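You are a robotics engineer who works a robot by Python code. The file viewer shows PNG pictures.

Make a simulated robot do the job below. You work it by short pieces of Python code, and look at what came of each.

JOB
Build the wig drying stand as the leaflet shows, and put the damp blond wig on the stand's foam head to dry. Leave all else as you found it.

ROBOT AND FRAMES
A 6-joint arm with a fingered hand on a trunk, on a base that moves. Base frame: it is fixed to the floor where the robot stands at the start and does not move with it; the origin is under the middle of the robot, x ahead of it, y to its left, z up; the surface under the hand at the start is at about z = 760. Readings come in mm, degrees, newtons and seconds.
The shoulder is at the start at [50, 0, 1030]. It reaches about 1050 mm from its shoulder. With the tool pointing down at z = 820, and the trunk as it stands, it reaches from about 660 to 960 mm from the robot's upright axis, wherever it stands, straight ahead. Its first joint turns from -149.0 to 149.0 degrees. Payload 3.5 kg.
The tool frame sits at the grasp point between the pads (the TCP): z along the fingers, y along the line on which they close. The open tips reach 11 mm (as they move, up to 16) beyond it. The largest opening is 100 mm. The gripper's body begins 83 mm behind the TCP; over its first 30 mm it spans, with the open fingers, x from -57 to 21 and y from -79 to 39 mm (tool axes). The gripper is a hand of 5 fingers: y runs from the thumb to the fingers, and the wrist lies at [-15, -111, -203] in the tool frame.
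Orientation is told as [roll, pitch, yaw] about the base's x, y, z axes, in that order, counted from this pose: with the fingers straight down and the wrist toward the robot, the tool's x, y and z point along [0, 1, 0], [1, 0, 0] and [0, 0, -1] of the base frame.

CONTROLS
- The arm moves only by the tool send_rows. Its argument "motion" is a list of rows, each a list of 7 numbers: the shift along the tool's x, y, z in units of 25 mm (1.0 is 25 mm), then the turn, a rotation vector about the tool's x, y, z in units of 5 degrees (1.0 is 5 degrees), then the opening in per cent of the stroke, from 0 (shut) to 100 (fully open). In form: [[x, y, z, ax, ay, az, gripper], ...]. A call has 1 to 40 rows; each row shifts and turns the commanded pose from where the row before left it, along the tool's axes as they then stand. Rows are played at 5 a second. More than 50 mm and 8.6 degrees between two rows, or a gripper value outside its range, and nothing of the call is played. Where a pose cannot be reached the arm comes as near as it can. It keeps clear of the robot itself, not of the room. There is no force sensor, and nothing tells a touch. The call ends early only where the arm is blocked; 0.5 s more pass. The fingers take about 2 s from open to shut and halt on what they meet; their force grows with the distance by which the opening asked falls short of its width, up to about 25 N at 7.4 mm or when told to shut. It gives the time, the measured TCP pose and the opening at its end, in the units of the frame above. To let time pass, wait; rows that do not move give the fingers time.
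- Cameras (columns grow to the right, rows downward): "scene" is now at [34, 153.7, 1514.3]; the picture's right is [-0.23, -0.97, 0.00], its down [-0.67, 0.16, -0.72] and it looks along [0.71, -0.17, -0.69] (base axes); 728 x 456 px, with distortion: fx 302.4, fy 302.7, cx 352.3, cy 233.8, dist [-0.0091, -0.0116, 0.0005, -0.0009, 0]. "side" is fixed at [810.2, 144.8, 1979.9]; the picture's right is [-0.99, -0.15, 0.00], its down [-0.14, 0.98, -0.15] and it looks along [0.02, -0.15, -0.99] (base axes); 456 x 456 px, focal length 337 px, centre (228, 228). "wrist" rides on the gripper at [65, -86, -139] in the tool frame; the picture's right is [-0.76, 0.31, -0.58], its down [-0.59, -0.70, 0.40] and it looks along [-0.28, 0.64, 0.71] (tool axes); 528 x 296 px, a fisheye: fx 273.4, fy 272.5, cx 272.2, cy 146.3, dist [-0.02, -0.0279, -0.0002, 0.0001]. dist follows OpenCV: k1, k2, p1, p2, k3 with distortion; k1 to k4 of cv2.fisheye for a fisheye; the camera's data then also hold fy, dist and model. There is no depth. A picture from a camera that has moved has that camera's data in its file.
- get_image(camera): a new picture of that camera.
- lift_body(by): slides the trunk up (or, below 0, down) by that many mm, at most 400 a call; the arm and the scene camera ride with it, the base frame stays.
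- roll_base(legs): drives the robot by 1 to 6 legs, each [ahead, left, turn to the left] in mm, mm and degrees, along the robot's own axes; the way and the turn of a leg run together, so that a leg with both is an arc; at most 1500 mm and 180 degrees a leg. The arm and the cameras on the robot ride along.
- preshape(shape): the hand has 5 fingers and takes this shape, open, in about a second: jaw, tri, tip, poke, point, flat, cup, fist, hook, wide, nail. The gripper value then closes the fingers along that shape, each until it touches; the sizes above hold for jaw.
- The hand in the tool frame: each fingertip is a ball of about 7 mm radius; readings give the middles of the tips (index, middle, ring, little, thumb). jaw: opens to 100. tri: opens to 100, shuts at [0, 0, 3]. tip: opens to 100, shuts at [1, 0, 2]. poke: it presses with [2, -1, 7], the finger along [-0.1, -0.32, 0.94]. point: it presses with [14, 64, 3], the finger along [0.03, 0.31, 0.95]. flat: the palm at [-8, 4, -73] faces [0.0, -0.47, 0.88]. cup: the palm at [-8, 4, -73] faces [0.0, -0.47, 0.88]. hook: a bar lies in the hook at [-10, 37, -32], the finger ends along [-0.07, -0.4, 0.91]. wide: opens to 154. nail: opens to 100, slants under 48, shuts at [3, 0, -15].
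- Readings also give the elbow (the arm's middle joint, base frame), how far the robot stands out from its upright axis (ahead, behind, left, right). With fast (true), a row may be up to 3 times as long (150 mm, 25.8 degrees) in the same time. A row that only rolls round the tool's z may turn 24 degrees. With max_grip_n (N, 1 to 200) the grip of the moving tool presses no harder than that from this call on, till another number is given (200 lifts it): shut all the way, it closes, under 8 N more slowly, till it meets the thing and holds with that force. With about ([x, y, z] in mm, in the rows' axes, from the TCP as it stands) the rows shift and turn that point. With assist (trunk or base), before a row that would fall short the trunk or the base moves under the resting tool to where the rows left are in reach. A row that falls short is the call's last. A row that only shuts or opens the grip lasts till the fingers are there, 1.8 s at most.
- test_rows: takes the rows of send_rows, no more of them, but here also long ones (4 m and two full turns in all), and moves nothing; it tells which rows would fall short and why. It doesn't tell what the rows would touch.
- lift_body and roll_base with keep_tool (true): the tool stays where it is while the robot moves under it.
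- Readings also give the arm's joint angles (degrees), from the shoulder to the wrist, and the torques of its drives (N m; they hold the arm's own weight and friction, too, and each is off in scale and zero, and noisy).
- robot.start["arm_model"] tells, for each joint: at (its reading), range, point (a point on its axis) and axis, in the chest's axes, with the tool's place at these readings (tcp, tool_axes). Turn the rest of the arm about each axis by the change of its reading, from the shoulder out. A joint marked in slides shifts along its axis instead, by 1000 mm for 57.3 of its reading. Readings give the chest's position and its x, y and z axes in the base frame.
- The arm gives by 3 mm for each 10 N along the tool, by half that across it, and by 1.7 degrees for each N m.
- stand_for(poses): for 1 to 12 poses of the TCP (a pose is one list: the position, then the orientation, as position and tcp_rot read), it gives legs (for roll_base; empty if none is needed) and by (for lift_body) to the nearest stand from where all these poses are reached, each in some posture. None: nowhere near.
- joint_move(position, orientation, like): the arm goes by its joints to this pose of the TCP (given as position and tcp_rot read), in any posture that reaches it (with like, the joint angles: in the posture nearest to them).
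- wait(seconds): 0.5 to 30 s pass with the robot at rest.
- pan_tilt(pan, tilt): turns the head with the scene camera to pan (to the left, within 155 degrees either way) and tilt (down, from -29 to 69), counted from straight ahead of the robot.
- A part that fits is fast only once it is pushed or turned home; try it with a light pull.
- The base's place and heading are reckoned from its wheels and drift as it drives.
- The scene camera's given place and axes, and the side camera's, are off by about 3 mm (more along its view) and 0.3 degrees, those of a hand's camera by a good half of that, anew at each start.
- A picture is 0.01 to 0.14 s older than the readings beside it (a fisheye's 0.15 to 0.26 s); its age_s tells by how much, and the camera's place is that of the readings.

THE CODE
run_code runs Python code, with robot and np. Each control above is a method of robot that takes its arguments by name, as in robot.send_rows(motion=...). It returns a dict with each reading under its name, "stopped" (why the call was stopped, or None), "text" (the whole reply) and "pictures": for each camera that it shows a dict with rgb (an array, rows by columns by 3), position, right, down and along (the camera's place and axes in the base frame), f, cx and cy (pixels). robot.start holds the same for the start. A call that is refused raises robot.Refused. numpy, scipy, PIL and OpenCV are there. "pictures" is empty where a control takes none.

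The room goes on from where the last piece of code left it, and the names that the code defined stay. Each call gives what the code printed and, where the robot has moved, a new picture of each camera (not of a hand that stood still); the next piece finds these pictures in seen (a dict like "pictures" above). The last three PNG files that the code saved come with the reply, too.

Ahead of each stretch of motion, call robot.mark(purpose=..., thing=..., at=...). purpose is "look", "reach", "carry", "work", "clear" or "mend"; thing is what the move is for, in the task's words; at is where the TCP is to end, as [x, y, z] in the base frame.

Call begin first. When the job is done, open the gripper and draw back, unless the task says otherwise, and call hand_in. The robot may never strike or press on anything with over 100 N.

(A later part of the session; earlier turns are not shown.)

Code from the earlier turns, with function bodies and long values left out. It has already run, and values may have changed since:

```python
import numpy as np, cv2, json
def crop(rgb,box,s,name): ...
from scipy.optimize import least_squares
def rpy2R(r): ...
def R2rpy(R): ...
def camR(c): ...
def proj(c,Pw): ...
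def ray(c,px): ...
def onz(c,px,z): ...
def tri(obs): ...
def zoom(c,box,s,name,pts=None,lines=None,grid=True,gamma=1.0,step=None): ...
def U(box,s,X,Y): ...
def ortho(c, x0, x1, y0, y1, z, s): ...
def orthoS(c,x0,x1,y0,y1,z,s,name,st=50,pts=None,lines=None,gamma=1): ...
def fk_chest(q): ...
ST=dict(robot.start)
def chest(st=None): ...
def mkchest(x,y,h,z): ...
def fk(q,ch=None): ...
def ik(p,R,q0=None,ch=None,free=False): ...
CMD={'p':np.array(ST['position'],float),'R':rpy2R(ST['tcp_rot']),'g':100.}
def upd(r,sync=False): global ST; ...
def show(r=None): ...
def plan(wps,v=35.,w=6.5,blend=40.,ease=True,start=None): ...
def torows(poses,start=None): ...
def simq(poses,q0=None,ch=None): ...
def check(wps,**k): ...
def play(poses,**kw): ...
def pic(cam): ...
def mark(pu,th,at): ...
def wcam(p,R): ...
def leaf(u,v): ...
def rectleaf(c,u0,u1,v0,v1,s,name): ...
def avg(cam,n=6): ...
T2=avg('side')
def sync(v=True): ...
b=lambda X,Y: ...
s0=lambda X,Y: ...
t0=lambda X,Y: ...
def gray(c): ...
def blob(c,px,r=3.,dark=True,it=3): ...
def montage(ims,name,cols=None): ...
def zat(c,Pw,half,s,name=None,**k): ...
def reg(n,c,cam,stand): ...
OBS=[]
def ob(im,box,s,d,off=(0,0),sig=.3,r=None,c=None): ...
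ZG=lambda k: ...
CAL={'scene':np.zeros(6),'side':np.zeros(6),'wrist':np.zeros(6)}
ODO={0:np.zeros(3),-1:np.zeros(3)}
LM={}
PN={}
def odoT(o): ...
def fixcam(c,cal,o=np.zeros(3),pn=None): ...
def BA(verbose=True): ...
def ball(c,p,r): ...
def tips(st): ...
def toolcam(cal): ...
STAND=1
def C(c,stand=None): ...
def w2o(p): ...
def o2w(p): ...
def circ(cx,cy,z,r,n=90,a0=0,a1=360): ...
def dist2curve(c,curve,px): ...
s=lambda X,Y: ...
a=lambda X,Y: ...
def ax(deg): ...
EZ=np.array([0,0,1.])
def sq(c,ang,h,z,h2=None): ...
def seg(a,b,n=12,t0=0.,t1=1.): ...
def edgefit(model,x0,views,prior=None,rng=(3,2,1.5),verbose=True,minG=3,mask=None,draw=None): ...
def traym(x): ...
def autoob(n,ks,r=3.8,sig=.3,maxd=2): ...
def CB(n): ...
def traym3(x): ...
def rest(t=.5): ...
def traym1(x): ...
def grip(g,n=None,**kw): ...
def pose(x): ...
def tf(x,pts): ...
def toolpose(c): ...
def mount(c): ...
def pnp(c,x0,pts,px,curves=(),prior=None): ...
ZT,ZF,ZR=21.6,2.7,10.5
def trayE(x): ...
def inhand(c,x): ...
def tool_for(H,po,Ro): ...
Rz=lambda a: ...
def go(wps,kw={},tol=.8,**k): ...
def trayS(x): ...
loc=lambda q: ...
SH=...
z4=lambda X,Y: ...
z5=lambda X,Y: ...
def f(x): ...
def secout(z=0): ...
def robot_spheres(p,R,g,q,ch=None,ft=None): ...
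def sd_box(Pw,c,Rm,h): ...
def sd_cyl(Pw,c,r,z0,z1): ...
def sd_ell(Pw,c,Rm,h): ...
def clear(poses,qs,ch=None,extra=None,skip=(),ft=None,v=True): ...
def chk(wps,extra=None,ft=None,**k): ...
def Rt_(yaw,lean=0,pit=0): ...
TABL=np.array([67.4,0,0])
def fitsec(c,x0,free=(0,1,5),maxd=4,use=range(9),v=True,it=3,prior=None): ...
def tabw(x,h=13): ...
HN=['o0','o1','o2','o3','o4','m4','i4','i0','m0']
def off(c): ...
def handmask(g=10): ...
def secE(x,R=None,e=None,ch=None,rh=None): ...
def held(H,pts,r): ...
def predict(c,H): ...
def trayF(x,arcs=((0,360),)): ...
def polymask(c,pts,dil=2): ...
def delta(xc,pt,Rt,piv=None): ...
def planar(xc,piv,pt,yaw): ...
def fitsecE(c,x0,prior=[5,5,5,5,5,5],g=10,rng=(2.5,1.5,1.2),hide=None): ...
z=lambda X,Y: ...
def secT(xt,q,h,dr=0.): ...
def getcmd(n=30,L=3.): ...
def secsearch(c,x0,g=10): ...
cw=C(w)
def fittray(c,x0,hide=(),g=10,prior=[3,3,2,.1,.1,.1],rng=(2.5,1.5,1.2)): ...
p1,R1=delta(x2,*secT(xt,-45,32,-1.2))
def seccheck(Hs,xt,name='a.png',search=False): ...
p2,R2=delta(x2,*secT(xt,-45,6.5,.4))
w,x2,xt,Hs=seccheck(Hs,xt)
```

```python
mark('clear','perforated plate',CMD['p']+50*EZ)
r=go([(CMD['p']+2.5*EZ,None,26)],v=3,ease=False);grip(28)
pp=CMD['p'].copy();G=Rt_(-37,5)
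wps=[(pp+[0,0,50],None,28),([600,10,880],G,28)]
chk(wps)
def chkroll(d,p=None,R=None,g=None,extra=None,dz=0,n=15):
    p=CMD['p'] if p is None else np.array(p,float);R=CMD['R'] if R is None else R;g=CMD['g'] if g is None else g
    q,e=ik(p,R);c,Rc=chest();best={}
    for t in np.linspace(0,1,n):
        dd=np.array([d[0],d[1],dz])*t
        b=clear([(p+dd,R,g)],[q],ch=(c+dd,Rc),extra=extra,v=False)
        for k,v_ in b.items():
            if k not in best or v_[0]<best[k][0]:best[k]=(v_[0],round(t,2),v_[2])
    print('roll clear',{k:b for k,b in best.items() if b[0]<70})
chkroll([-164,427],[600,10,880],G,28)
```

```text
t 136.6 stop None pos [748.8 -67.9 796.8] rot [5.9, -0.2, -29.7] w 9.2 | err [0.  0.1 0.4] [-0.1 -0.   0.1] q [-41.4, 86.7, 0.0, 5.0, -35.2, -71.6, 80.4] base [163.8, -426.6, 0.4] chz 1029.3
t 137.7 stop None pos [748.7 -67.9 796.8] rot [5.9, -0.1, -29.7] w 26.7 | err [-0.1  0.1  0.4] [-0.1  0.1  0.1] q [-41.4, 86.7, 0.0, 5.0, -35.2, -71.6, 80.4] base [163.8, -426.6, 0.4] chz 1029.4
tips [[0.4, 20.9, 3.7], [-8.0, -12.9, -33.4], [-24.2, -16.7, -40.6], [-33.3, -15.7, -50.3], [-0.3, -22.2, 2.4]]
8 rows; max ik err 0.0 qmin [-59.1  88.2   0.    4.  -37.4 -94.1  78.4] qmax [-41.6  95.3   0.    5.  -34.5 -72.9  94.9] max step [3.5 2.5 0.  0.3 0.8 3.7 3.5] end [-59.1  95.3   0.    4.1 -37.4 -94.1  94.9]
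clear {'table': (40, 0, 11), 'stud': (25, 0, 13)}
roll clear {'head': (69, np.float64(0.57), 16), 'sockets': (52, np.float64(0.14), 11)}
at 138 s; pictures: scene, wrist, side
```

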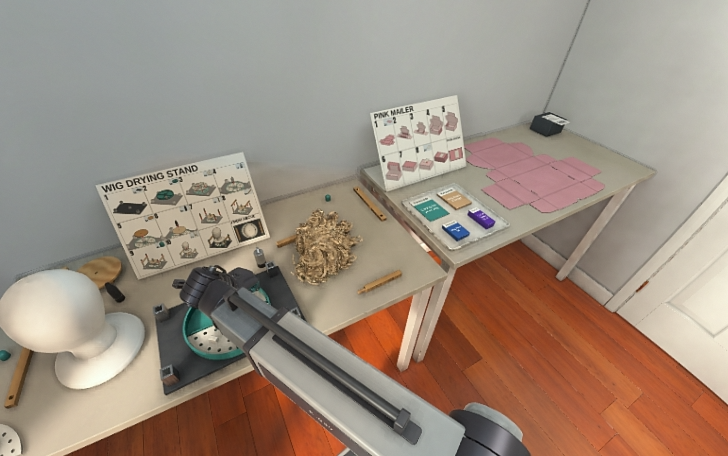

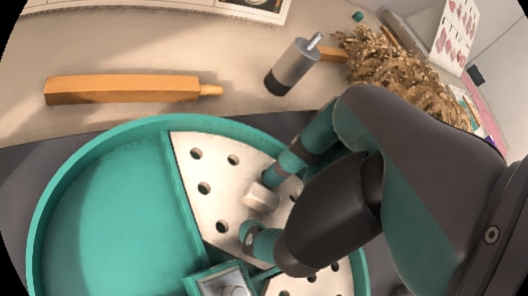

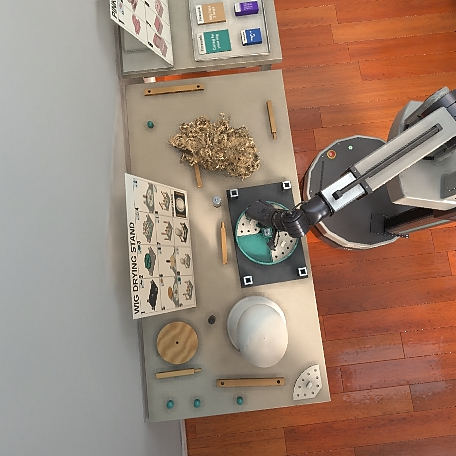

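```python
def roll(x,y,h=None,**kw):
    global STAND
    bx,by,bh=ST['robot x, y, heading'];d=Rz(-bh)@np.array([x-bx,y-by,0]);r=robot.roll_base(legs=[[float(d[0]),float(d[1]),0. if h is None else float(h-bh)]],**kw)
    upd(r,sync=True);show(r);ODO[max(ODO)+1]=ODO[STAND].copy();STAND=max(ODO)
    if r.get('stopped'):print(r['text'])
    sync();return r
r=go(wps)
mark('reach','perforated plate',[486,453,779])
roll(0,0);rest()
w=pic('wrist');cw=C(w)
xs3=fitsec(C(T2),[432,493,766,0,0,-37]);x1=fitsec(cw,xs3)
zoom(cw,(100,60,400,296),4,'a.png',pts=tf(xs3,SH))
```

```text
t 139.7 stop None pos [600.    9.7 879.2] rot [5.1, -0.2, -37.2] w 26.7 | err [ 0.  -0.3 -0.8] [-0.  -0.2 -0.2] q [-58.9, 95.3, 0.0, 4.0, -37.5, -94.0, 95.0] base [163.8, -426.6, 0.4] chz 1029.4
t 143.1 stop None pos [426.2 450.2 879.8] rot [5.1, 0.1, -36.4] w 26.7 | err [0. 0. 0.] [0. 0. 0.] q [-58.8, 95.3, 0.0, 4.0, -37.3, -93.9, 94.8] base [-6.1, 8.4, 1.4] chz 1029.6
cmd [426.5 452.  879.5] [  5.1   0.  -36.3] shift [ 0.3  1.8 -0.3] meas-cmd [-0.3 -1.8  0.3] [ 0.1  0.1 -0.1]
t 143.6 stop None pos [425.5 452.1 879.3] rot [5.1, 0.0, -36.4] w 26.7 | err [-1.   0.1 -0.2] [ 0.  -0.  -0.1] q [-58.9, 95.3, 0.0, 4.0, -37.4, -93.9, 94.9] base [-6.0, 8.2, 1.4] chz 1029.6
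sec [423.69, 489.3, 766.0, 0.0, 0.0, -29.31] holes [0, 1, 2, 3, 4, 5, 6, 7, 8] rms 0.15
sec [419.82, 492.41, 766.0, 0.0, 0.0, -28.76] holes [0, 1, 2, 3, 4, 5, 6, 7, 8] rms 0.20
at 144 s; pictures: scene, wrist, side, a.png
```

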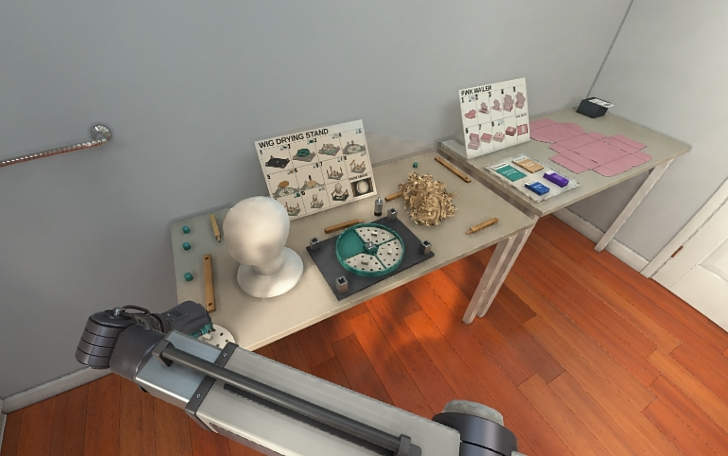

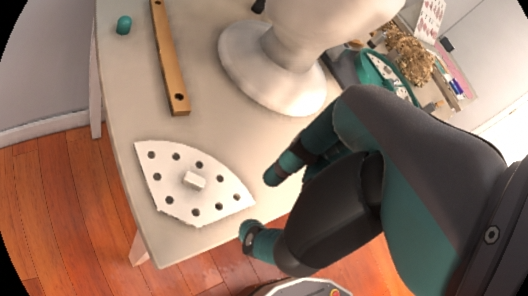

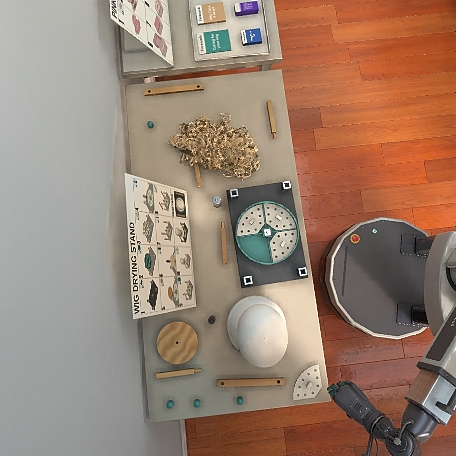

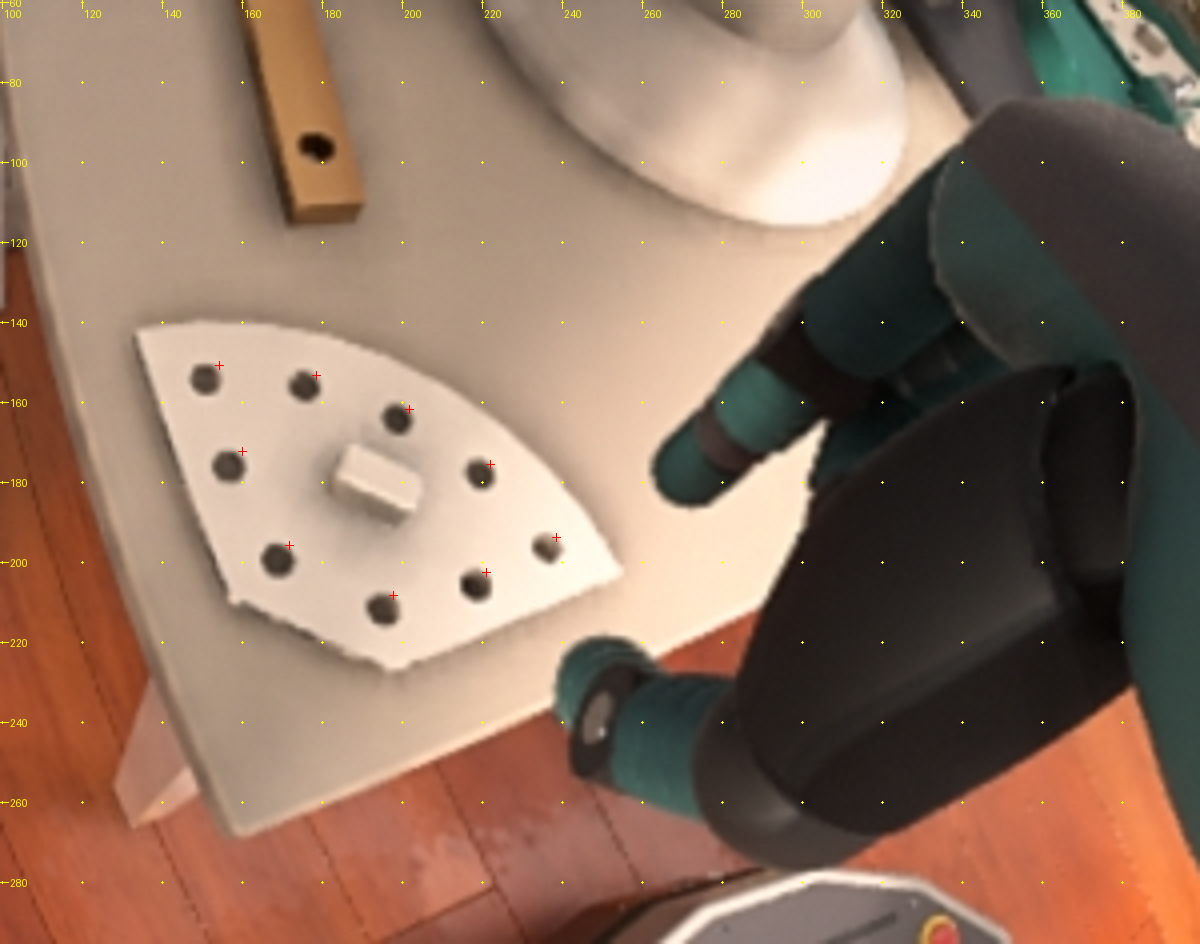

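```python
reg('W40',w,'wrist',STAND)
for k,q in fitsec.ob:OBS.append(('W40','s3'+HN[k],q,.25))
OBS.append(('W40','rAn',np.array(blob(w,(178.5,96),7)),.5))
S40=pic('scene');reg('S40',S40,'scene',STAND);ODO[STAND]=np.array([6,-3,-.4])
def quickodo(c,ks,r=2.6,maxd=3,v=True):
    cam=c['cam'];o=ODO[STAND].copy()
    for it in range(2):
        d=fixcam(c,CAL[cam],o);ob_=[]
        for k in ks:
            p=proj(d,LM[k])[0];q=np.array(blob(c,p,r,it=5))
            if np.linalg.norm(q-p)<maxd:ob_.append((k,q))
        rr=least_squares(lambda y:np.r_[(proj(fixcam(c,CAL[cam],y),[LM[k] for k,q in ob_])-np.array([q for k,q in ob_])).ravel()/.4,(y-ODO[STAND])/[20,20,1]],o,loss='soft_l1');o=rr.x
    if v:print('odo',o.round(2).tolist(),[k for k,q in ob_],(rr.fun[:-3]*.4).round(1))
    return o,ob_
o,ob_=quickodo(S40,['kFL','kNL','kFR','kNR','rAf','rAn'])
for k,q in ob_:OBS.append(('S40',k,q,.5))
ODO[STAND]=o;BA()
cw=C(w);x1=fitsec(cw,x1);g4=tf(x1,TABL)[0];print(g4)
G=Rt_(x1[5],5);hov=np.array([g4[0],g4[1],779])-G[:,2]*25
wps=[(hov+[-8,0,25],G,28),(hov,G,28)];chk(wps);r=go(wps,v=22);rest()
w=pic('wrist');cw=C(w);x1=fitsec(cw,x1);print(off(w)[0])
```

```text
odo [3.85, -10.05, -0.58] ['kFL', 'kNL', 'kFR', 'kNR', 'rAf', 'rAn'] [-0.2 -0.3  0.3 -0.2  0.1  0.1  0.2  0.1 -0.1 -0.1 -0.2  0.2]
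L2 4 rms 0.13 [] [0.15, 0.4, -0.01, 0.05, -0.02, 0.06]
S0 15 rms 0.28 [('s1o3', [0.3, -0.7])] [-0.2, -0.06, -0.04, 0.01, 0.04, -0.12]
S1 11 rms 2.18 [('s3o0', [0.5, 1.5]), ('s3o1', [0.7, 1.3]), ('s3o3', [-1.6, -1.4]), ('s3o4', [-1.4, -1.6]), ('s3m4', [-2.3, -4.8]), ('s3i4', [-2.7, -3.2]), ('s3i0', [2.5, 5.8]), ('s3m0', [0.7, 1.7])] [-0.08, 0.12, -0.13, -0.02, 0.05, 0.06]
S3 3 rms 0.11 [] [-0.09, 0.09, -0.01, 0.03, 0.03, 0.06]
S4 18 rms 0.51 [('s1i4', [0.8, -0.3]), ('s3o2', [0.5, 1.3]), ('s3o3', [-0.3, -1.5]), ('s3o4', [-0.2, -1.5]), ('rAn', [-0.2, 0.7])] [0.11, 0.09, 0.01, 0.07, 0.03, -0.05]
S40 6 rms 0.51 [] [0.31, -0.14, 0.14, -0.12, -0.21, 0.05]
T 28 rms 1.30 [('s3o4', [-2.3, 1.2]), ('s3o3', [-2.4, 1.2]), ('s3o1', [0.9, -0.6]), ('s3o0', [1.0, -0.5]), ('s3m0', [1.4, -0.5]), ('s3i0', [4.6, -2.1]), ('s3i4', [-4.0, 1.8]), ('s3m4', [-5.3, 1.2])] [-0.0, 0.0, -0.0, -0.0, 0.0, -0.0]
W0 7 rms 0.83 [('s3o0', [0.1, 0.6]), ('s3o1', [0.0, 0.6]), ('s3m0', [0.0, 0.7]), ('rAn', [0.1, -1.6]), ('s3o2', [-0.3, -2.5])] [-0.28, -0.73, 0.34, -0.14, 0.03, 0.06]
W10 1 rms 0.09 [] [-0.17, -0.2, -0.29, -0.03, 0.03, -0.0]
W17 6 rms 0.12 [] [0.49, -0.43, -0.32, -0.03, -0.02, 0.01]
W3 3 rms 0.10 [] [0.39, 0.3, 0.21, 0.02, -0.08, 0.06]
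W4 12 rms 0.16 [] [-0.15, 0.12, -0.6, 0.01, 0.13, -0.01]
W40 10 rms 36.35 [('s3o0', [-81.1, -38.1]), ('s3o1', [-40.8, -18.2]), ('s3o3', [37.6, 15.8]), ('s3o4', [78.7, 35.2]), ('s3m4', [51.4, 13.7]), ('s3i4', [17.5, 0.3]), ('s3i0', [-13.9, 1.3]), ('s3m0', [-57.2, -25.9]), ('rAn', [0.4, 2.5])] [-0.33, 0.03, 8.52, -0.03, -0.0, -0.36]
W5 10 rms 0.17 [] [-0.54, 0.01, -0.62, -0.01, 0.11, 0.03]
scene [-3.42, 0.18, 0.13, 0.31, 0.11, 0.39] [1.93, 1.86, 1.73, 0.1, 0.1, 0.12]
side [2.72, 3.67, 4.09, -0.0, -0.22, -0.16] [2.64, 2.83, 1.75, 0.13, 0.13, 0.09]
wrist [0.58, -0.51, -0.48, 0.34, 0.31, 0.35] [0.86, 0.84, 1.23, 0.12, 0.15, 0.13]
{1: [1.99, -1.57, -0.37], 2: [-6.02, -8.44, -1.27]}
{'plate': np.float64(773.9), 'sock': np.float64(817.0), 'rail': np.float64(771.1), 'sec': np.float64(763.6)}
sec [416.43, 495.47, 766.0, 0.0, 0.0, -28.64] holes [0, 1, 2, 3, 4, 5, 6, 7, 8] rms 0.18
[475.6 463.2 766. ]
5 rows; max ik err 0.0 qmin [-58.3  87.5   0.    4.2 -37.3 -92.   89.7] qmax [-54.8  94.3   0.    5.1 -36.8 -80.7  93.9] max step [1.4 2.1 0.  0.3 0.3 4.3 2.3] end [-54.8  87.5   0.    5.1 -36.9 -80.7  90.2]
clear {'table': (32, 4, 11)}
t 145.3 stop None pos [475.7 461.5 803.8] rot [5.1, -0.1, -28.7] w 26.7 | err [ 1.2  0.2 -0.1] [ 0.  -0.1 -0.1] q [-54.7, 87.5, 0.0, 5.0, -36.9, -80.6, 90.2] base [-6.0, 8.1, 1.4] chz 1029.6
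t 145.8 stop None pos [475.7 461.1 803.5] rot [5.1, -0.1, -28.7] w 26.7 | err [ 1.2 -0.2 -0.4] [ 0.  -0.1 -0.1] q [-54.7, 87.5, 0.0, 5.0, -36.9, -80.6, 90.3] base [-6.0, 8.1, 1.4] chz 1029.6
sec [416.09, 495.5, 766.0, 0.0, 0.0, -28.45] holes [1, 2, 3, 4, 5, 6] rms 0.21
[ 0.2 -0.1 -1.8]
at 146 s; pictures: scene, wrist, side
```

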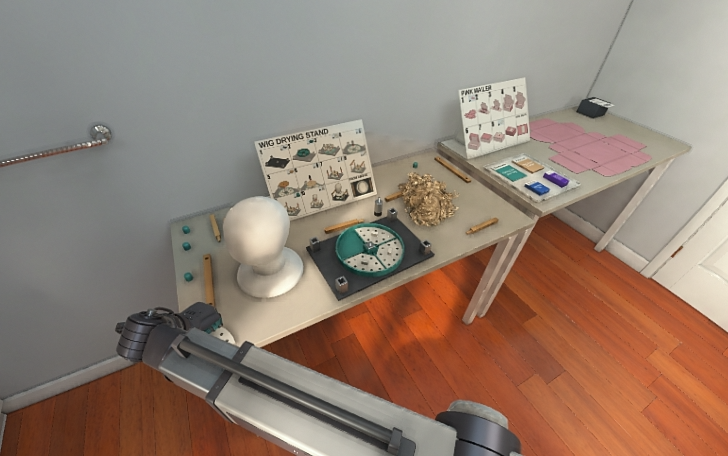

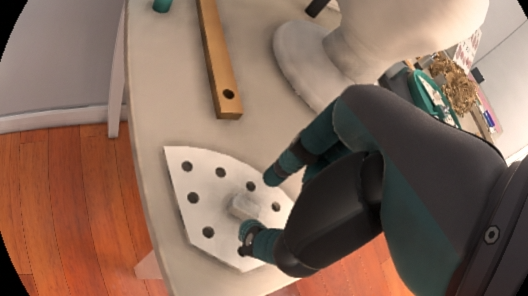

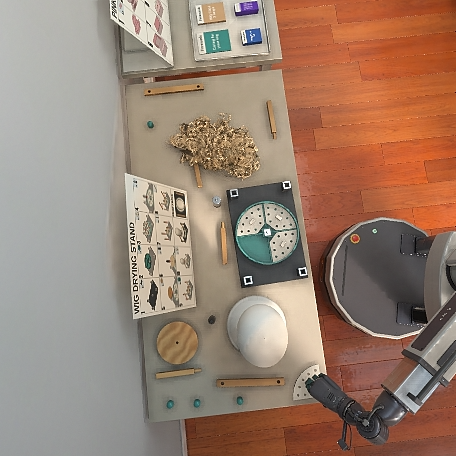

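```python
MIR=dict(zip(HN,['o4','o3','o2','o1','o0','m0','i0','i4','m4']))
OBS[:]=[(o[0],'s3'+MIR[o[1][2:]],o[2],o[3]) if o[0]=='W40' and o[1][:2]=='s3' else o for o in OBS]
cw=C(w);x1=fitsec(cw,x1);reg('W41',w,'wrist',STAND)
for k,q in fitsec.ob:OBS.append(('W41','s3'+MIR[HN[k]],q,.25))
BA(False);BA()
cw=C(w);x1=fitsec(cw,x1,maxd=6);x1b=fitsec(cw,x1,free=(0,1,2,5));print(w2o(LM['s3o2']),tf(x1,SH[2]))
```

```text
sec [416.09, 495.5, 766.0, 0.0, 0.0, -28.45] holes [1, 2, 3, 4, 5, 6] rms 0.21
L2 4 rms 0.12 [] [-0.24, 0.1, -0.25, -0.03, 0.03, -0.05]
S0 15 rms 0.29 [('s1o3', [0.3, -0.7])] [-0.25, -0.06, -0.07, 0.02, 0.07, -0.18]
S1 11 rms 1.12 [('s3o2', [0.7, 1.0]), ('s3o3', [0.9, 1.0]), ('s3m4', [-0.4, -3.6]), ('s3i4', [-0.7, -1.9]), ('s3i0', [-0.2, 2.6])] [-0.14, 0.13, -0.06, 0.03, 0.09, 0.03]
S3 3 rms 0.13 [] [-0.01, 0.01, 0.0, 0.0, -0.02, 0.02]
S4 18 rms 0.40 [('s1i4', [0.8, -0.3]), ('s3o2', [-0.0, 0.9]), ('s3o3', [0.4, 1.2]), ('rAn', [-0.7, -0.5]), ('cFR', [-0.3, -0.9])] [0.16, -0.01, -0.01, -0.06, 0.01, 0.04]
S40 6 rms 0.21 [] [0.18, -0.02, 0.18, 0.02, -0.1, 0.03]
T 28 rms 0.64 [('s3o3', [0.5, -0.6]), ('s3o2', [0.6, -0.7]), ('s3i0', [1.5, -0.0]), ('s3i4', [-2.3, 0.4]), ('s3m4', [-3.6, -0.1])] [-0.0, 0.0, -0.0, -0.0, 0.0, -0.0]
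W0 7 rms 0.55 [('s3o2', [0.5, 1.7])] [0.21, 0.04, -0.02, -0.02, -0.09, -0.16]
W10 1 rms 0.04 [] [-0.17, -0.09, -0.21, 0.0, 0.0, 0.0]
W17 6 rms 0.10 [] [0.35, 0.1, -0.18, -0.07, -0.04, 0.01]
W3 3 rms 0.09 [] [0.23, 0.15, 0.14, -0.05, -0.11, -0.0]
W4 12 rms 0.15 [] [-0.4, 0.03, -0.29, -0.02, -0.04, 0.02]
W40 10 rms 3.68 [('s3o4', [-0.9, -2.2]), ('s3o3', [1.6, 1.2]), ('s3o2', [1.4, 1.1]), ('s3o1', [-0.5, -0.8]), ('s3m0', [-0.4, -0.6]), ('s3i0', [1.4, 5.2]), ('s3i4', [-3.7, -7.2]), ('s3m4', [-5.0, -11.7])] [-0.66, -0.1, 3.75, 0.48, -0.04, 0.01]
W41 6 rms 2.78 [('s3o3', [2.3, 2.0]), ('s3o2', [1.5, 2.0]), ('s3o1', [-1.3, -0.8]), ('s3o0', [-1.2, -0.3]), ('s3m0', [-1.7, -0.4]), ('s3i0', [0.4, 8.4])] [1.82, -0.88, 0.97, 0.38, 0.11, -0.04]
W5 10 rms 0.18 [] [-0.63, -0.09, -0.24, -0.02, -0.09, 0.03]
scene [-3.26, 0.21, -0.05, 0.27, 0.16, 0.45] [1.81, 1.84, 1.61, 0.1, 0.1, 0.11]
side [2.6, 3.47, 3.45, 0.01, -0.22, -0.19] [2.6, 2.73, 1.6, 0.12, 0.12, 0.08]
wrist [0.04, -1.34, 2.27, 0.38, 0.36, 0.26] [0.87, 0.85, 1.26, 0.12, 0.14, 0.12]
{1: [0.86, -1.27, -0.42], 2: [-2.26, -11.13, -0.81]}
{'plate': np.float64(774.0), 'sock': np.float64(816.8), 'rail': np.float64(771.2), 'sec': np.float64(763.7)}
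sec [417.39, 495.64, 766.0, 0.0, 0.0, -28.44] holes [1, 2, 3, 4, 5, 6] rms 0.36
sec [418.02, 495.09, 764.16, 0.0, 0.0, -28.52] holes [1, 2, 3, 4, 5, 6] rms 0.22
[497.7 450.7 763.8] [[496.9 452.6 766. ]]
at 146 s; pictures: none, as the robot has not moved
```

```python
CAL.update(scene=np.array([0.23,0.33,-0.76,0.14,0.24,0.18]),side=np.array([-0.45,0.01,1.07,0.06,-0.14,-0.2]),wrist=np.array([-0.1,-1.49,3.32,0.04,-0.15,0.18]));ODO[1]=np.array([3.61,-2.82,-.21]);ODO[2]=np.array([3.85,-10.05,-0.58]);PN.clear();LM.clear()
BA(False);BA()
cw=C(w);x1=fitsec(cw,x1,maxd=6);x1b=fitsec(cw,x1,free=(0,1,2,5));print(w2o(LM['s3o2']),tf(x1,SH[2]))
```

```text
L2 4 rms 0.11 [] [0.15, 0.08, 0.09, 0.01, -0.03, 0.02]
S0 15 rms 0.28 [('s1o3', [0.3, -0.8])] [-0.1, -0.1, 0.0, -0.02, -0.01, -0.03]
S1 11 rms 0.07 [] [-0.08, 0.05, -0.01, 0.02, 0.02, 0.02]
S3 3 rms 0.13 [] [0.0, 0.02, -0.03, 0.0, 0.01, 0.02]
S4 18 rms 0.24 [('cFR', [-0.3, -0.8])] [0.12, 0.09, -0.05, 0.0, 0.0, 0.02]
S40 6 rms 0.17 [] [-0.01, -0.02, 0.07, 0.0, -0.02, -0.0]
T 28 rms 0.15 [] [-0.0, 0.0, -0.0, 0.0, 0.0, -0.0]
W0 7 rms 0.04 [] [0.06, -0.05, -0.08, -0.0, -0.0, -0.03]
W10 1 rms 0.01 [] [-0.04, -0.02, -0.04, -0.0, 0.01, 0.0]
W17 6 rms 0.08 [] [0.32, 0.04, 0.2, -0.0, -0.03, 0.03]
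W3 3 rms 0.08 [] [0.08, -0.21, 0.19, -0.04, -0.03, -0.02]
W4 12 rms 0.14 [] [-0.32, 0.15, -0.35, 0.02, 0.09, -0.0]
W40 10 rms 0.09 [] [-0.09, 0.33, -0.27, 0.05, 0.02, -0.0]
W41 6 rms 0.08 [] [0.1, -0.3, 0.41, -0.05, -0.02, 0.01]
W5 10 rms 0.17 [] [-0.17, -0.08, -0.09, -0.02, 0.02, 0.01]
scene [-0.54, 1.51, -2.14, 0.17, 0.24, 0.23] [1.58, 1.8, 1.51, 0.09, 0.09, 0.1]
side [0.52, 0.92, 1.54, 0.1, -0.2, -0.15] [2.25, 2.23, 1.5, 0.1, 0.11, 0.07]
wrist [-0.58, -0.87, 1.72, 0.06, 0.03, 0.24] [0.8, 0.76, 1.15, 0.1, 0.11, 0.11]
{1: [2.65, -2.37, -0.22], 2: [2.78, -9.7, -0.59]}
{'plate': np.float64(774.7), 'sock': np.float64(817.0), 'rail': np.float64(772.0), 'sec': np.float64(766.4)}
sec [418.04, 495.17, 766.0, 0.0, 0.0, -28.45] holes [1, 2, 3, 4, 5, 6] rms 0.27
sec [418.34, 494.9, 765.15, 0.0, 0.0, -28.49] holes [1, 2, 3, 4, 5, 6] rms 0.23
[498.  451.6 766.4] [[497.6 452.1 766. ]]
at 146 s; pictures: none, as the robot has not moved
```

```python
o=(off(w)[0]+np.array(ST['position'])-CMD['p'])/2;print(o)
t=tf(x1,TABL)[0];t[2]=774.4
G1=Rt_(x1[5],5);pg=t-G1@np.array([.5,.6,3.2])-o
r=go([(pg-G1[:,2]*10,G1,28),(pg,G1,24)],v=11,blend=5)
grip(0,22);rest()
mark('carry','perforated plate',[726,23,795])
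r=go([(pg+[0,0,30],None,0),(pg+[8,-30,72],None,0)],v=22,blend=10);r=rest();print(r['fingertips'])
w=pic('wrist');cw=C(w);p,R=toolpose(w)
x0=np.r_[x1[:3]+(p-pg-o),0,0,x1[5]]
x2=fitsecE(cw,secsearch(cw,x0),rng=(3,2,1.5,1.2));Hs=inhand(w,x2);print(Hs[0]+Hs[1]@(TABL+8*EZ))
zoom(cw,(110,100,370,296),5,'a.png',lines=[e[0] for e in secE(x2)]+tabw(x2))
def basepose():
    K={k:w2o(LM[k]) for k in('kFL','kNL','kFR','kNR')};return np.mean(list(K.values()),0),np.degrees(np.arctan2(*(K['kFL']+K['kNL']-K['kFR']-K['kNR'])[1::-1]))-90
BC,BAng=basepose();print(BC,BAng)
xt=np.array([BC[0],BC[1],775,0,0,BAng])
p,R=tool_for(Hs,*secT(xt,45,36,-1));print(p,R2rpy(R))
wps=[([548,265,850],Rt_(-36,5),0),([625,105,862],Rt_(-25,5),0),([715,35,862],Rt_(35,5),0),(p+[0,0,25],R,0),(p,R,0)]
ex=held(Hs,secout(-2)[::3],3);chk(wps,extra=ex,v=28,w=5)
```

```text
[ 0.7 -0.1 -1.1]
t 146.8 stop None pos [474.5 463.5 778.3] rot [5.2, -0.2, -28.7] w 23.8 | err [-1.2  0.7 -0.4] [ 0.1 -0.3 -0.3] q [-54.8, 85.1, 0.0, 5.2, -37.2, -78.6, 91.8] base [-6.0, 8.1, 1.4] chz 1029.6
t 148.3 stop None pos [474.6 463.5 778.7] rot [5.1, 0.0, -28.8] w 19.5 | err [-1.1  0.7  0. ] [ 0.1 -0.  -0.4] q [-54.7, 85.1, 0.0, 5.2, -37.2, -78.7, 91.8] base [-6.0, 8.1, 1.4] chz 1029.6
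tips [[-0.2, 16.7, 2.6], [-9.9, -11.1, -31.4], [-24.2, -16.7, -40.6], [-33.0, -15.8, -48.8], [1.0, -9.7, 2.6]]
t 148.8 stop None pos [474.6 463.5 778.6] rot [5.1, 0.0, -28.8] w 16.1 | err [-1.1  0.7 -0.1] [ 0.1 -0.  -0.4] q [-54.7, 85.1, 0.0, 5.2, -37.2, -78.7, 91.8] base [-6.0, 8.1, 1.4] chz 1029.6
t 150.6 stop None pos [483.2 433.1 850.3] rot [5.1, 0.0, -28.8] w 16.6 | err [-0.5  0.3 -0.4] [ 0.1 -0.  -0.4] q [-52.2, 92.3, 0.0, 4.0, -36.2, -82.9, 85.4] base [-6.0, 8.1, 1.4] chz 1029.6
t 151.1 stop None pos [484.1 431.4 850.5] rot [5.1, 0.0, -28.8] w 16.6 | err [ 0.4 -1.4 -0.2] [ 0.1 -0.  -0.4] q [-52.2, 92.3, 0.0, 3.9, -36.2, -83.0, 85.3] base [-6.0, 8.1, 1.4] chz 1029.6
[[1.5, 15.3, 2.6], [-7.7, -14.8, -47.1], [-23.1, -18.2, -55.6], [-31.4, -17.4, -62.9], [0.7, -6.3, 0.5]]
fit [429.01, 464.23, 841.25, 0.6, 4.38, -28.48] sd [0.11, 0.23, 0.46, 0.3, 0.2, 0.16] n 83 med px 0.17
[1.  3.9 4.7]
[691.5 -28.2 817. ] 17.51552013287302
[721.4  26.3 823.2] [ 4.7 -4.4 62.4]
33 rows; max ik err 4.6 qmin [-51.3  88.7   0.    0.  -36.1 -82.7 -74.9] qmax [ 11.3  93.9   0.   10.2  41.2 -56.5  84.7] max step [3.7 1.2 0.  0.9 4.9 2.7 8.2] end [ 11.3  88.7   0.   10.2  41.2 -81.1 -74.9]
clear {'head': (12, 8, 42), 'sockets': (23, 10, 33), 'stud': (28, 32, 36)}
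at 151 s; pictures: scene, wrist, side, a.png
```

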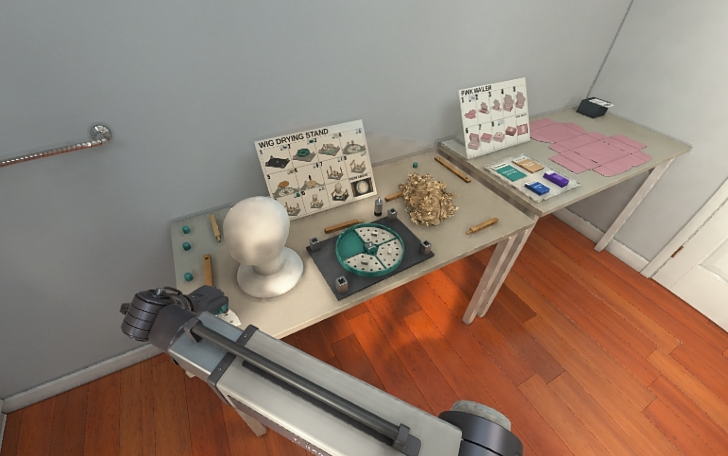

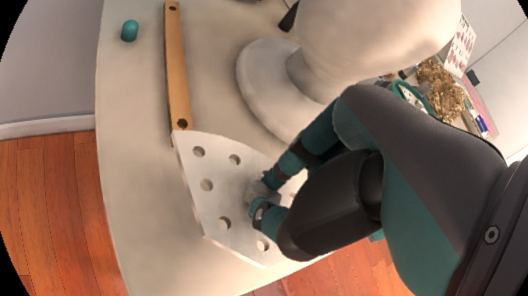

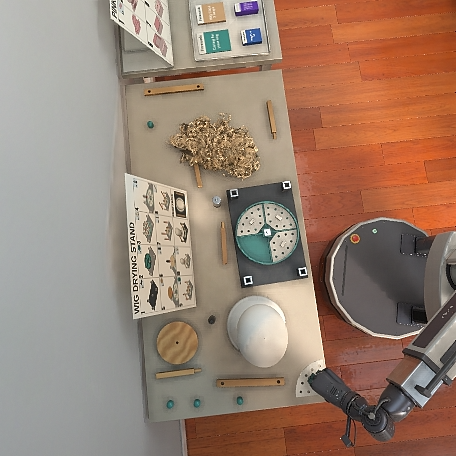

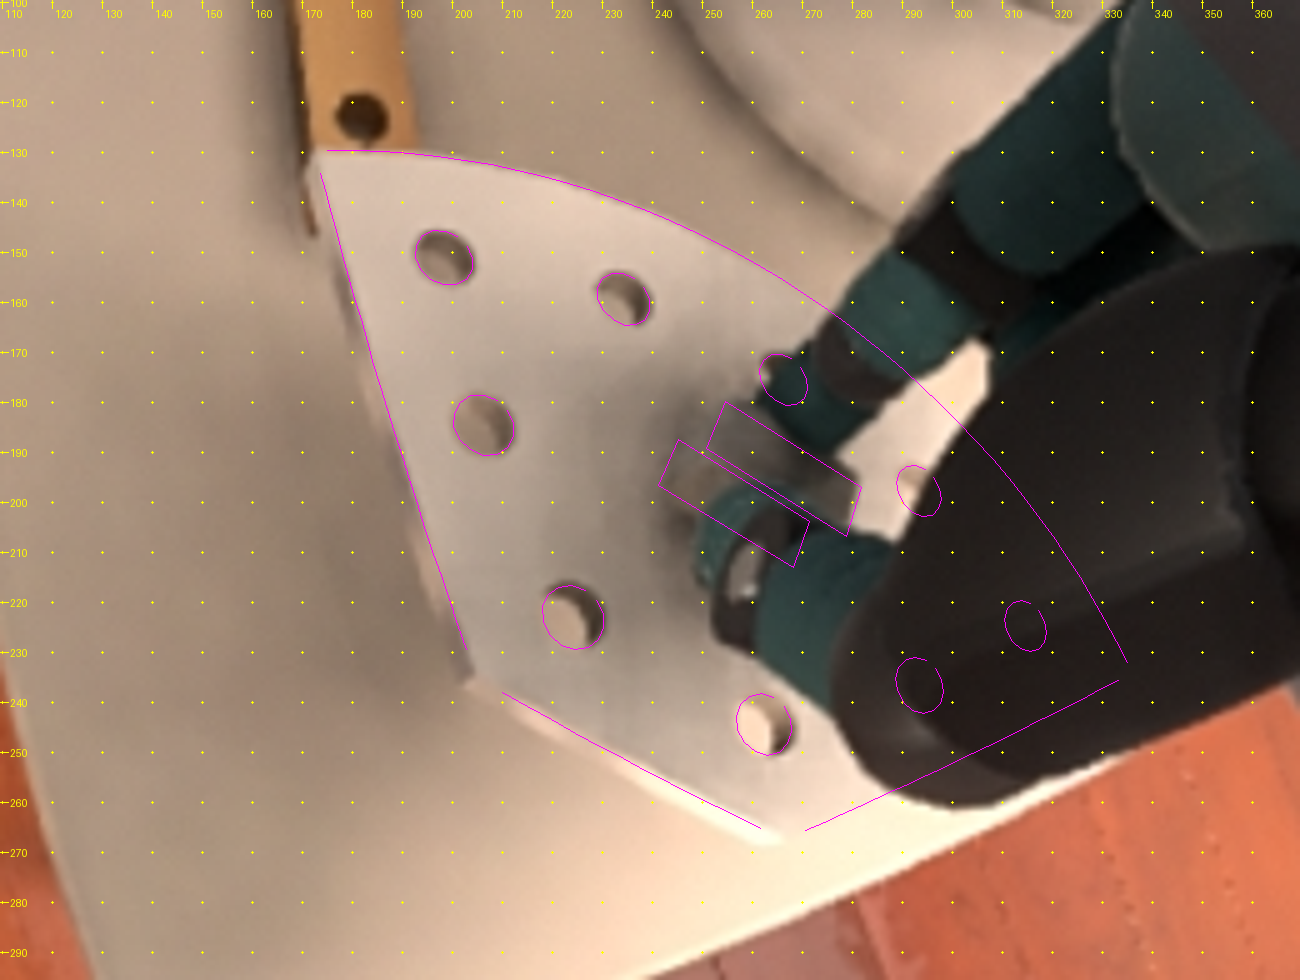

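```python
wps=[([512,265,856],Rt_(-40,5,-10),0),([585,100,864],Rt_(-32,5,-13),0),([680,35,864],Rt_(15,5,-6),0),(p+[0,0,28],R,0),(p,R,0)]
b=chk(wps,extra=ex,v=28,w=5.5)
if b['head'][0]>30:
    r=go(wps,v=28,w=5.5);rest();w,x2,xt,Hs=seccheck(Hs,xt,search=True)
```

```text
33 rows; max ik err 9.3 qmin [-51.2  88.7   0.    0.  -35.4 -83.5 -74.9] qmax [ 11.3  96.4   0.   10.2  41.2 -66.2  84.8] max step [3.7 1.4 0.  0.8 3.9 2.6 7.6] end [ 11.3  88.7   0.   10.2  41.2 -81.1 -74.9]
clear {'head': (44, 9, 42), 'sockets': (17, 10, 34), 'stud': (28, 32, 36)}
Traceback (most recent call last):
  File "code80", line 5, in <module>
    r=go(wps,v=28,w=5.5);rest();w,x2,xt,Hs=seccheck(Hs,xt,search=True)
  File "code30", line 5, in go
    if e.max()>tol: raise RuntimeError('ik err %.1f at row %d q=%s'%(e.max(),e.argmax(),qs[e.argmax()]))
                    ^^^^^^^^^^^^^^^^^^^^^^^^^^^^^^^^^^^^^^^^^^^^^^^^^^^^^^^^^^^^^^^^^^^^^^^^^^^^^^^^^^^^
RuntimeError: ik err 9.3 at row 9 q=[-22.6  96.    0.    0.  -20.  -80.3  61.9]
at 151 s; pictures: none, as the robot has not moved
```

```python
wps=[([515,275,858],Rt_(-41,5,-11),0),([560,185,868],Rt_(-40,5,-15),0),([600,105,872],Rt_(-30,5,-14),0),([685,35,868],Rt_(15,5,-6),0),(p+[0,0,28],R,0),(p,R,0)]
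b=chk(wps,extra=ex,v=28,w=5.5)
if b['head'][0]>25:
    r=go(wps,v=28,w=5.5);rest();w,x2,xt,Hs=seccheck(Hs,xt,search=True)
```

```text
32 rows; max ik err 0.0 qmin [-51.1  88.7   0.    0.3 -35.3 -84.4 -74.9] qmax [ 11.3  97.3   0.   10.2  41.2 -66.9  84.8] max step [3.8 1.4 0.  0.7 4.  2.7 7.7] end [ 11.3  88.7   0.   10.2  41.2 -81.1 -74.9]
clear {'head': (30, 9, 42), 'sockets': (24, 10, 34), 'stud': (28, 31, 36)}
t 158.3 stop None pos [722.6  26.3 823.7] rot [4.4, -4.4, 62.1] w 16.6 | err [ 1.2 -0.   0.5] [-0.2 -0.2 -0.3] q [11.3, 88.8, 0.0, 10.1, 41.1, -81.0, -74.7] base [-6.0, 8.1, 1.4] chz 1029.8
t 158.8 stop None pos [722.6  26.3 823.8] rot [4.4, -4.4, 62.1] w 16.6 | err [ 1.2 -0.   0.6] [-0.2 -0.2 -0.3] q [11.3, 88.9, 0.0, 10.1, 41.1, -81.0, -74.7] base [-6.0, 8.1, 1.4] chz 1029.8
fit [685.29, -26.41, 811.43, 0.5, -0.72, 59.37] sd [0.19, 0.1, 0.38, 0.25, 0.18, 0.14] n 91 med px 0.19
fit [685.28, -26.41, 811.44, 0.5, -0.72, 59.37] sd [0.19, 0.1, 0.37, 0.25, 0.18, 0.14] n 91 med px 0.19
fit [689.38, -30.84, 776.27, 1.58, 0.0, 17.65] sd [0.06, 0.12, 0.14, 0.19, 0.08, 0.13] n 93 med px 0.16
quadrant 45.0 apex [ 2.1  5.7 35.2] yaw err -3.28 corner heights [35.5 36.8 36.5]
at 159 s; pictures: scene, wrist, side, a.png
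```

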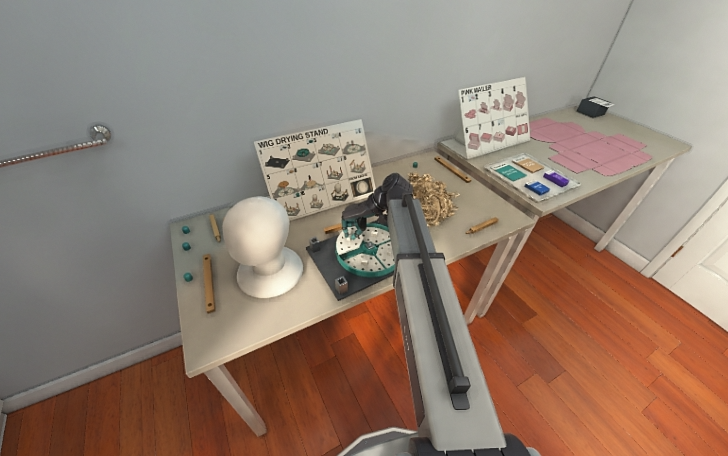

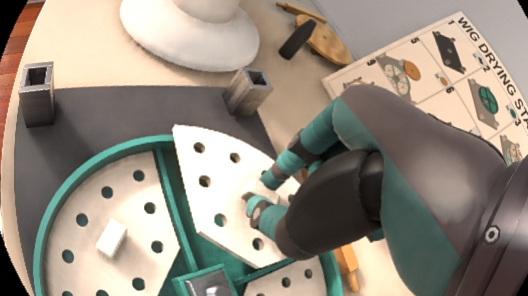

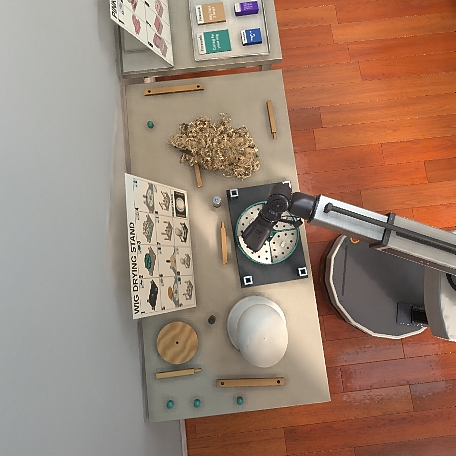

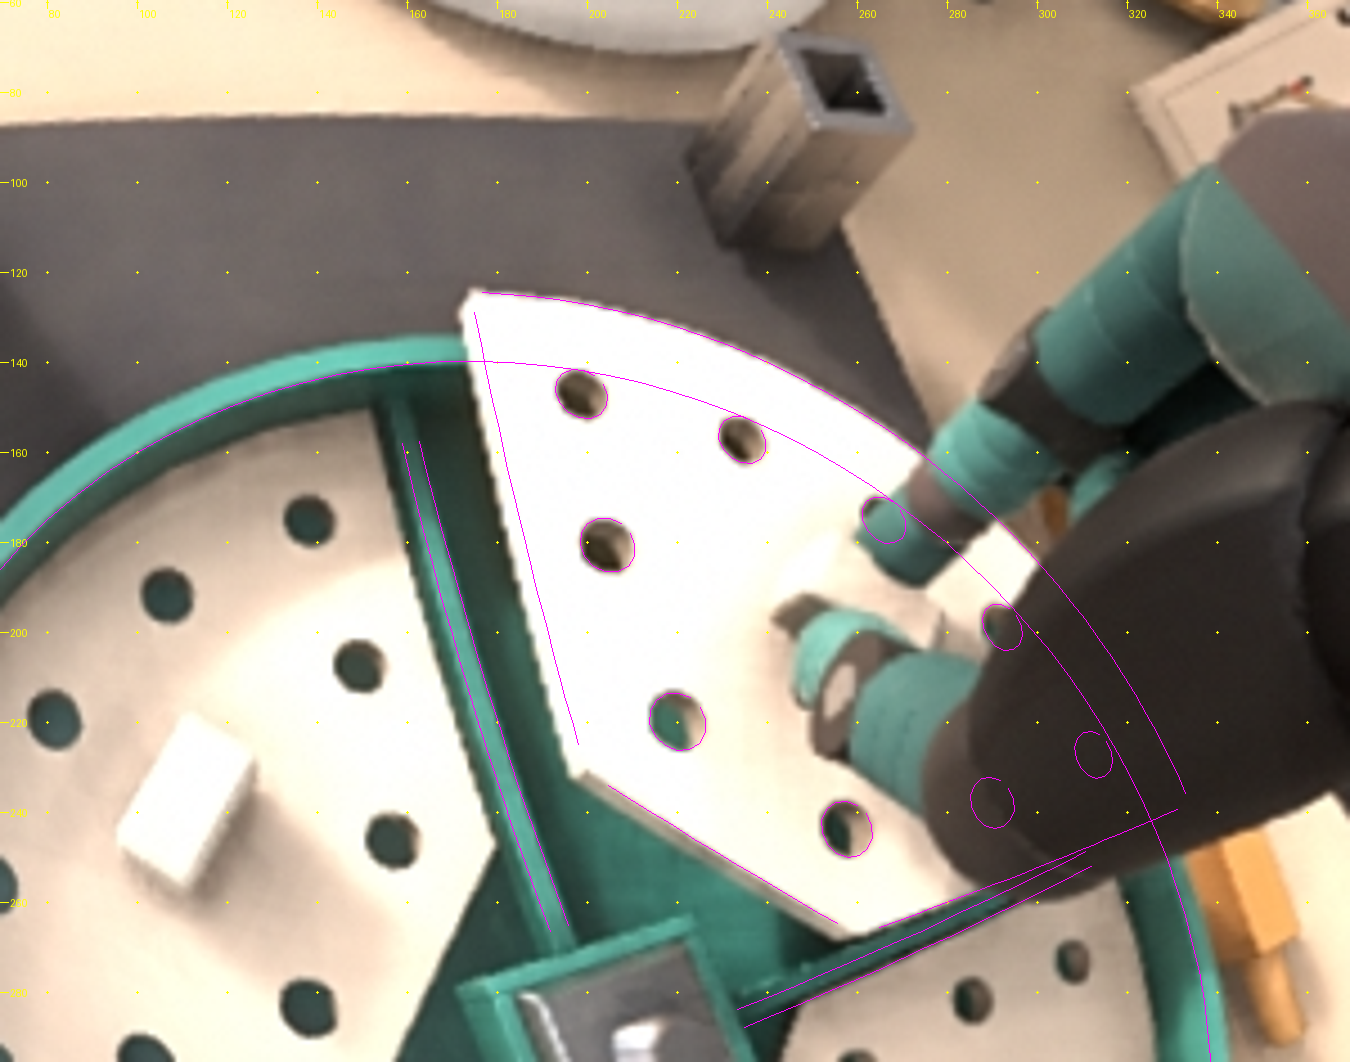

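```python
def fittray(c,x0,hide=(),g=10,prior=None,rng=(2.5,1.5,1.2)):
    m=handmask(g)
    for h in hide:m|=polymask(c,h)
    x0=np.array(x0,float);x0[3:]=[0,0,BAng];cl=pose(x0)[1].T@(np.array(c['position'])-pose(x0)[0])
    E=[(circ(0,0,ZT,112.7,120),0),(circ(0,0,ZT,108.1,120),0)]
    for k in range(4):
        Q=Rz(90*k).T;cq=Q@cl
        E+=[(seg([22,1.5*s,ZR],[100,1.5*s,ZR],10)@Q,0) for s in (1,-1) if cq[1]*s<10]
    y=edgefit(lambda y:[[(tf([*y,0,0,BAng],p),pl) for p,pl in E]],x0[:3],[c],mask=[m],prior=[4,4,3],rng=rng)
    return np.r_[y,0,0,BAng]
cw=C(w);xt=fittray(cw,xt,[tf(x2,np.vstack([secout(),secout(-5)]))])
fitsec(cw,[*xt[:2],xt[2]+8.5,0,0,BAng+135],free=(0,1,2,5),maxd=5)
zoom(cw,(20,50,365,296),4,'b.png',lines=[e[0] for e in trayF(xt)]+[tf(xt,sq([0,0],0,16,ZT))]+[sq(w2o(LM[k]),BAng,13,817) for k in ('kFL','kNL')])
p1,R1=delta(x2,*secT(xt,45,32,-1.2));p2,R2=delta(x2,*secT(xt,45,19,-.8))
r=go([(p1,R1,0),(p2,R2,0)],v=5,w=1.5,blend=2);rest()
w,x2,xt,Hs=seccheck(Hs,xt)
```

```text
fit [689.47, -29.33, 775.61] sd [0.04, 0.09, 0.11] n 76 med px 0.12
sec [687.82, -29.61, 784.87, 0.0, 0.0, 152.38] holes [0, 1, 2, 3, 6, 7, 8] rms 0.21
t 160.7 stop None pos [723.3  23.9 806.1] rot [4.2, -4.0, 65.5] w 16.6 | err [ 1.  -0.8  0.4] [ 0.3 -0.1 -0.1] q [11.3, 87.4, 0.0, 10.6, 41.0, -81.9, -78.3] base [-6.0, 8.1, 1.4] chz 1029.8
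t 161.2 stop None pos [723.3  24.  806.2] rot [4.2, -4.0, 65.5] w 16.6 | err [ 1.  -0.7  0.5] [ 0.3 -0.1 -0.1] q [11.3, 87.4, 0.0, 10.6, 40.9, -82.0, -78.3] base [-6.0, 8.1, 1.4] chz 1029.8
fit [693.09, -32.48, 792.55, 0.05, -0.44, 65.03] sd [0.17, 0.09, 0.34, 0.23, 0.17, 0.12] n 92 med px 0.11
fit [693.09, -32.48, 792.54, 0.06, -0.44, 65.04] sd [0.17, 0.09, 0.35, 0.23, 0.17, 0.12] n 92 med px 0.11
fit [690.44, -30.18, 775.17] sd [0.04, 0.09, 0.1] n 99 med px 0.13
quadrant 45.0 apex [-0.8 -3.4 17.4] yaw err 2.52 corner heights [17.9 18.1 18.2]
at 161 s; pictures: scene, wrist, side, b.png, a.png
```

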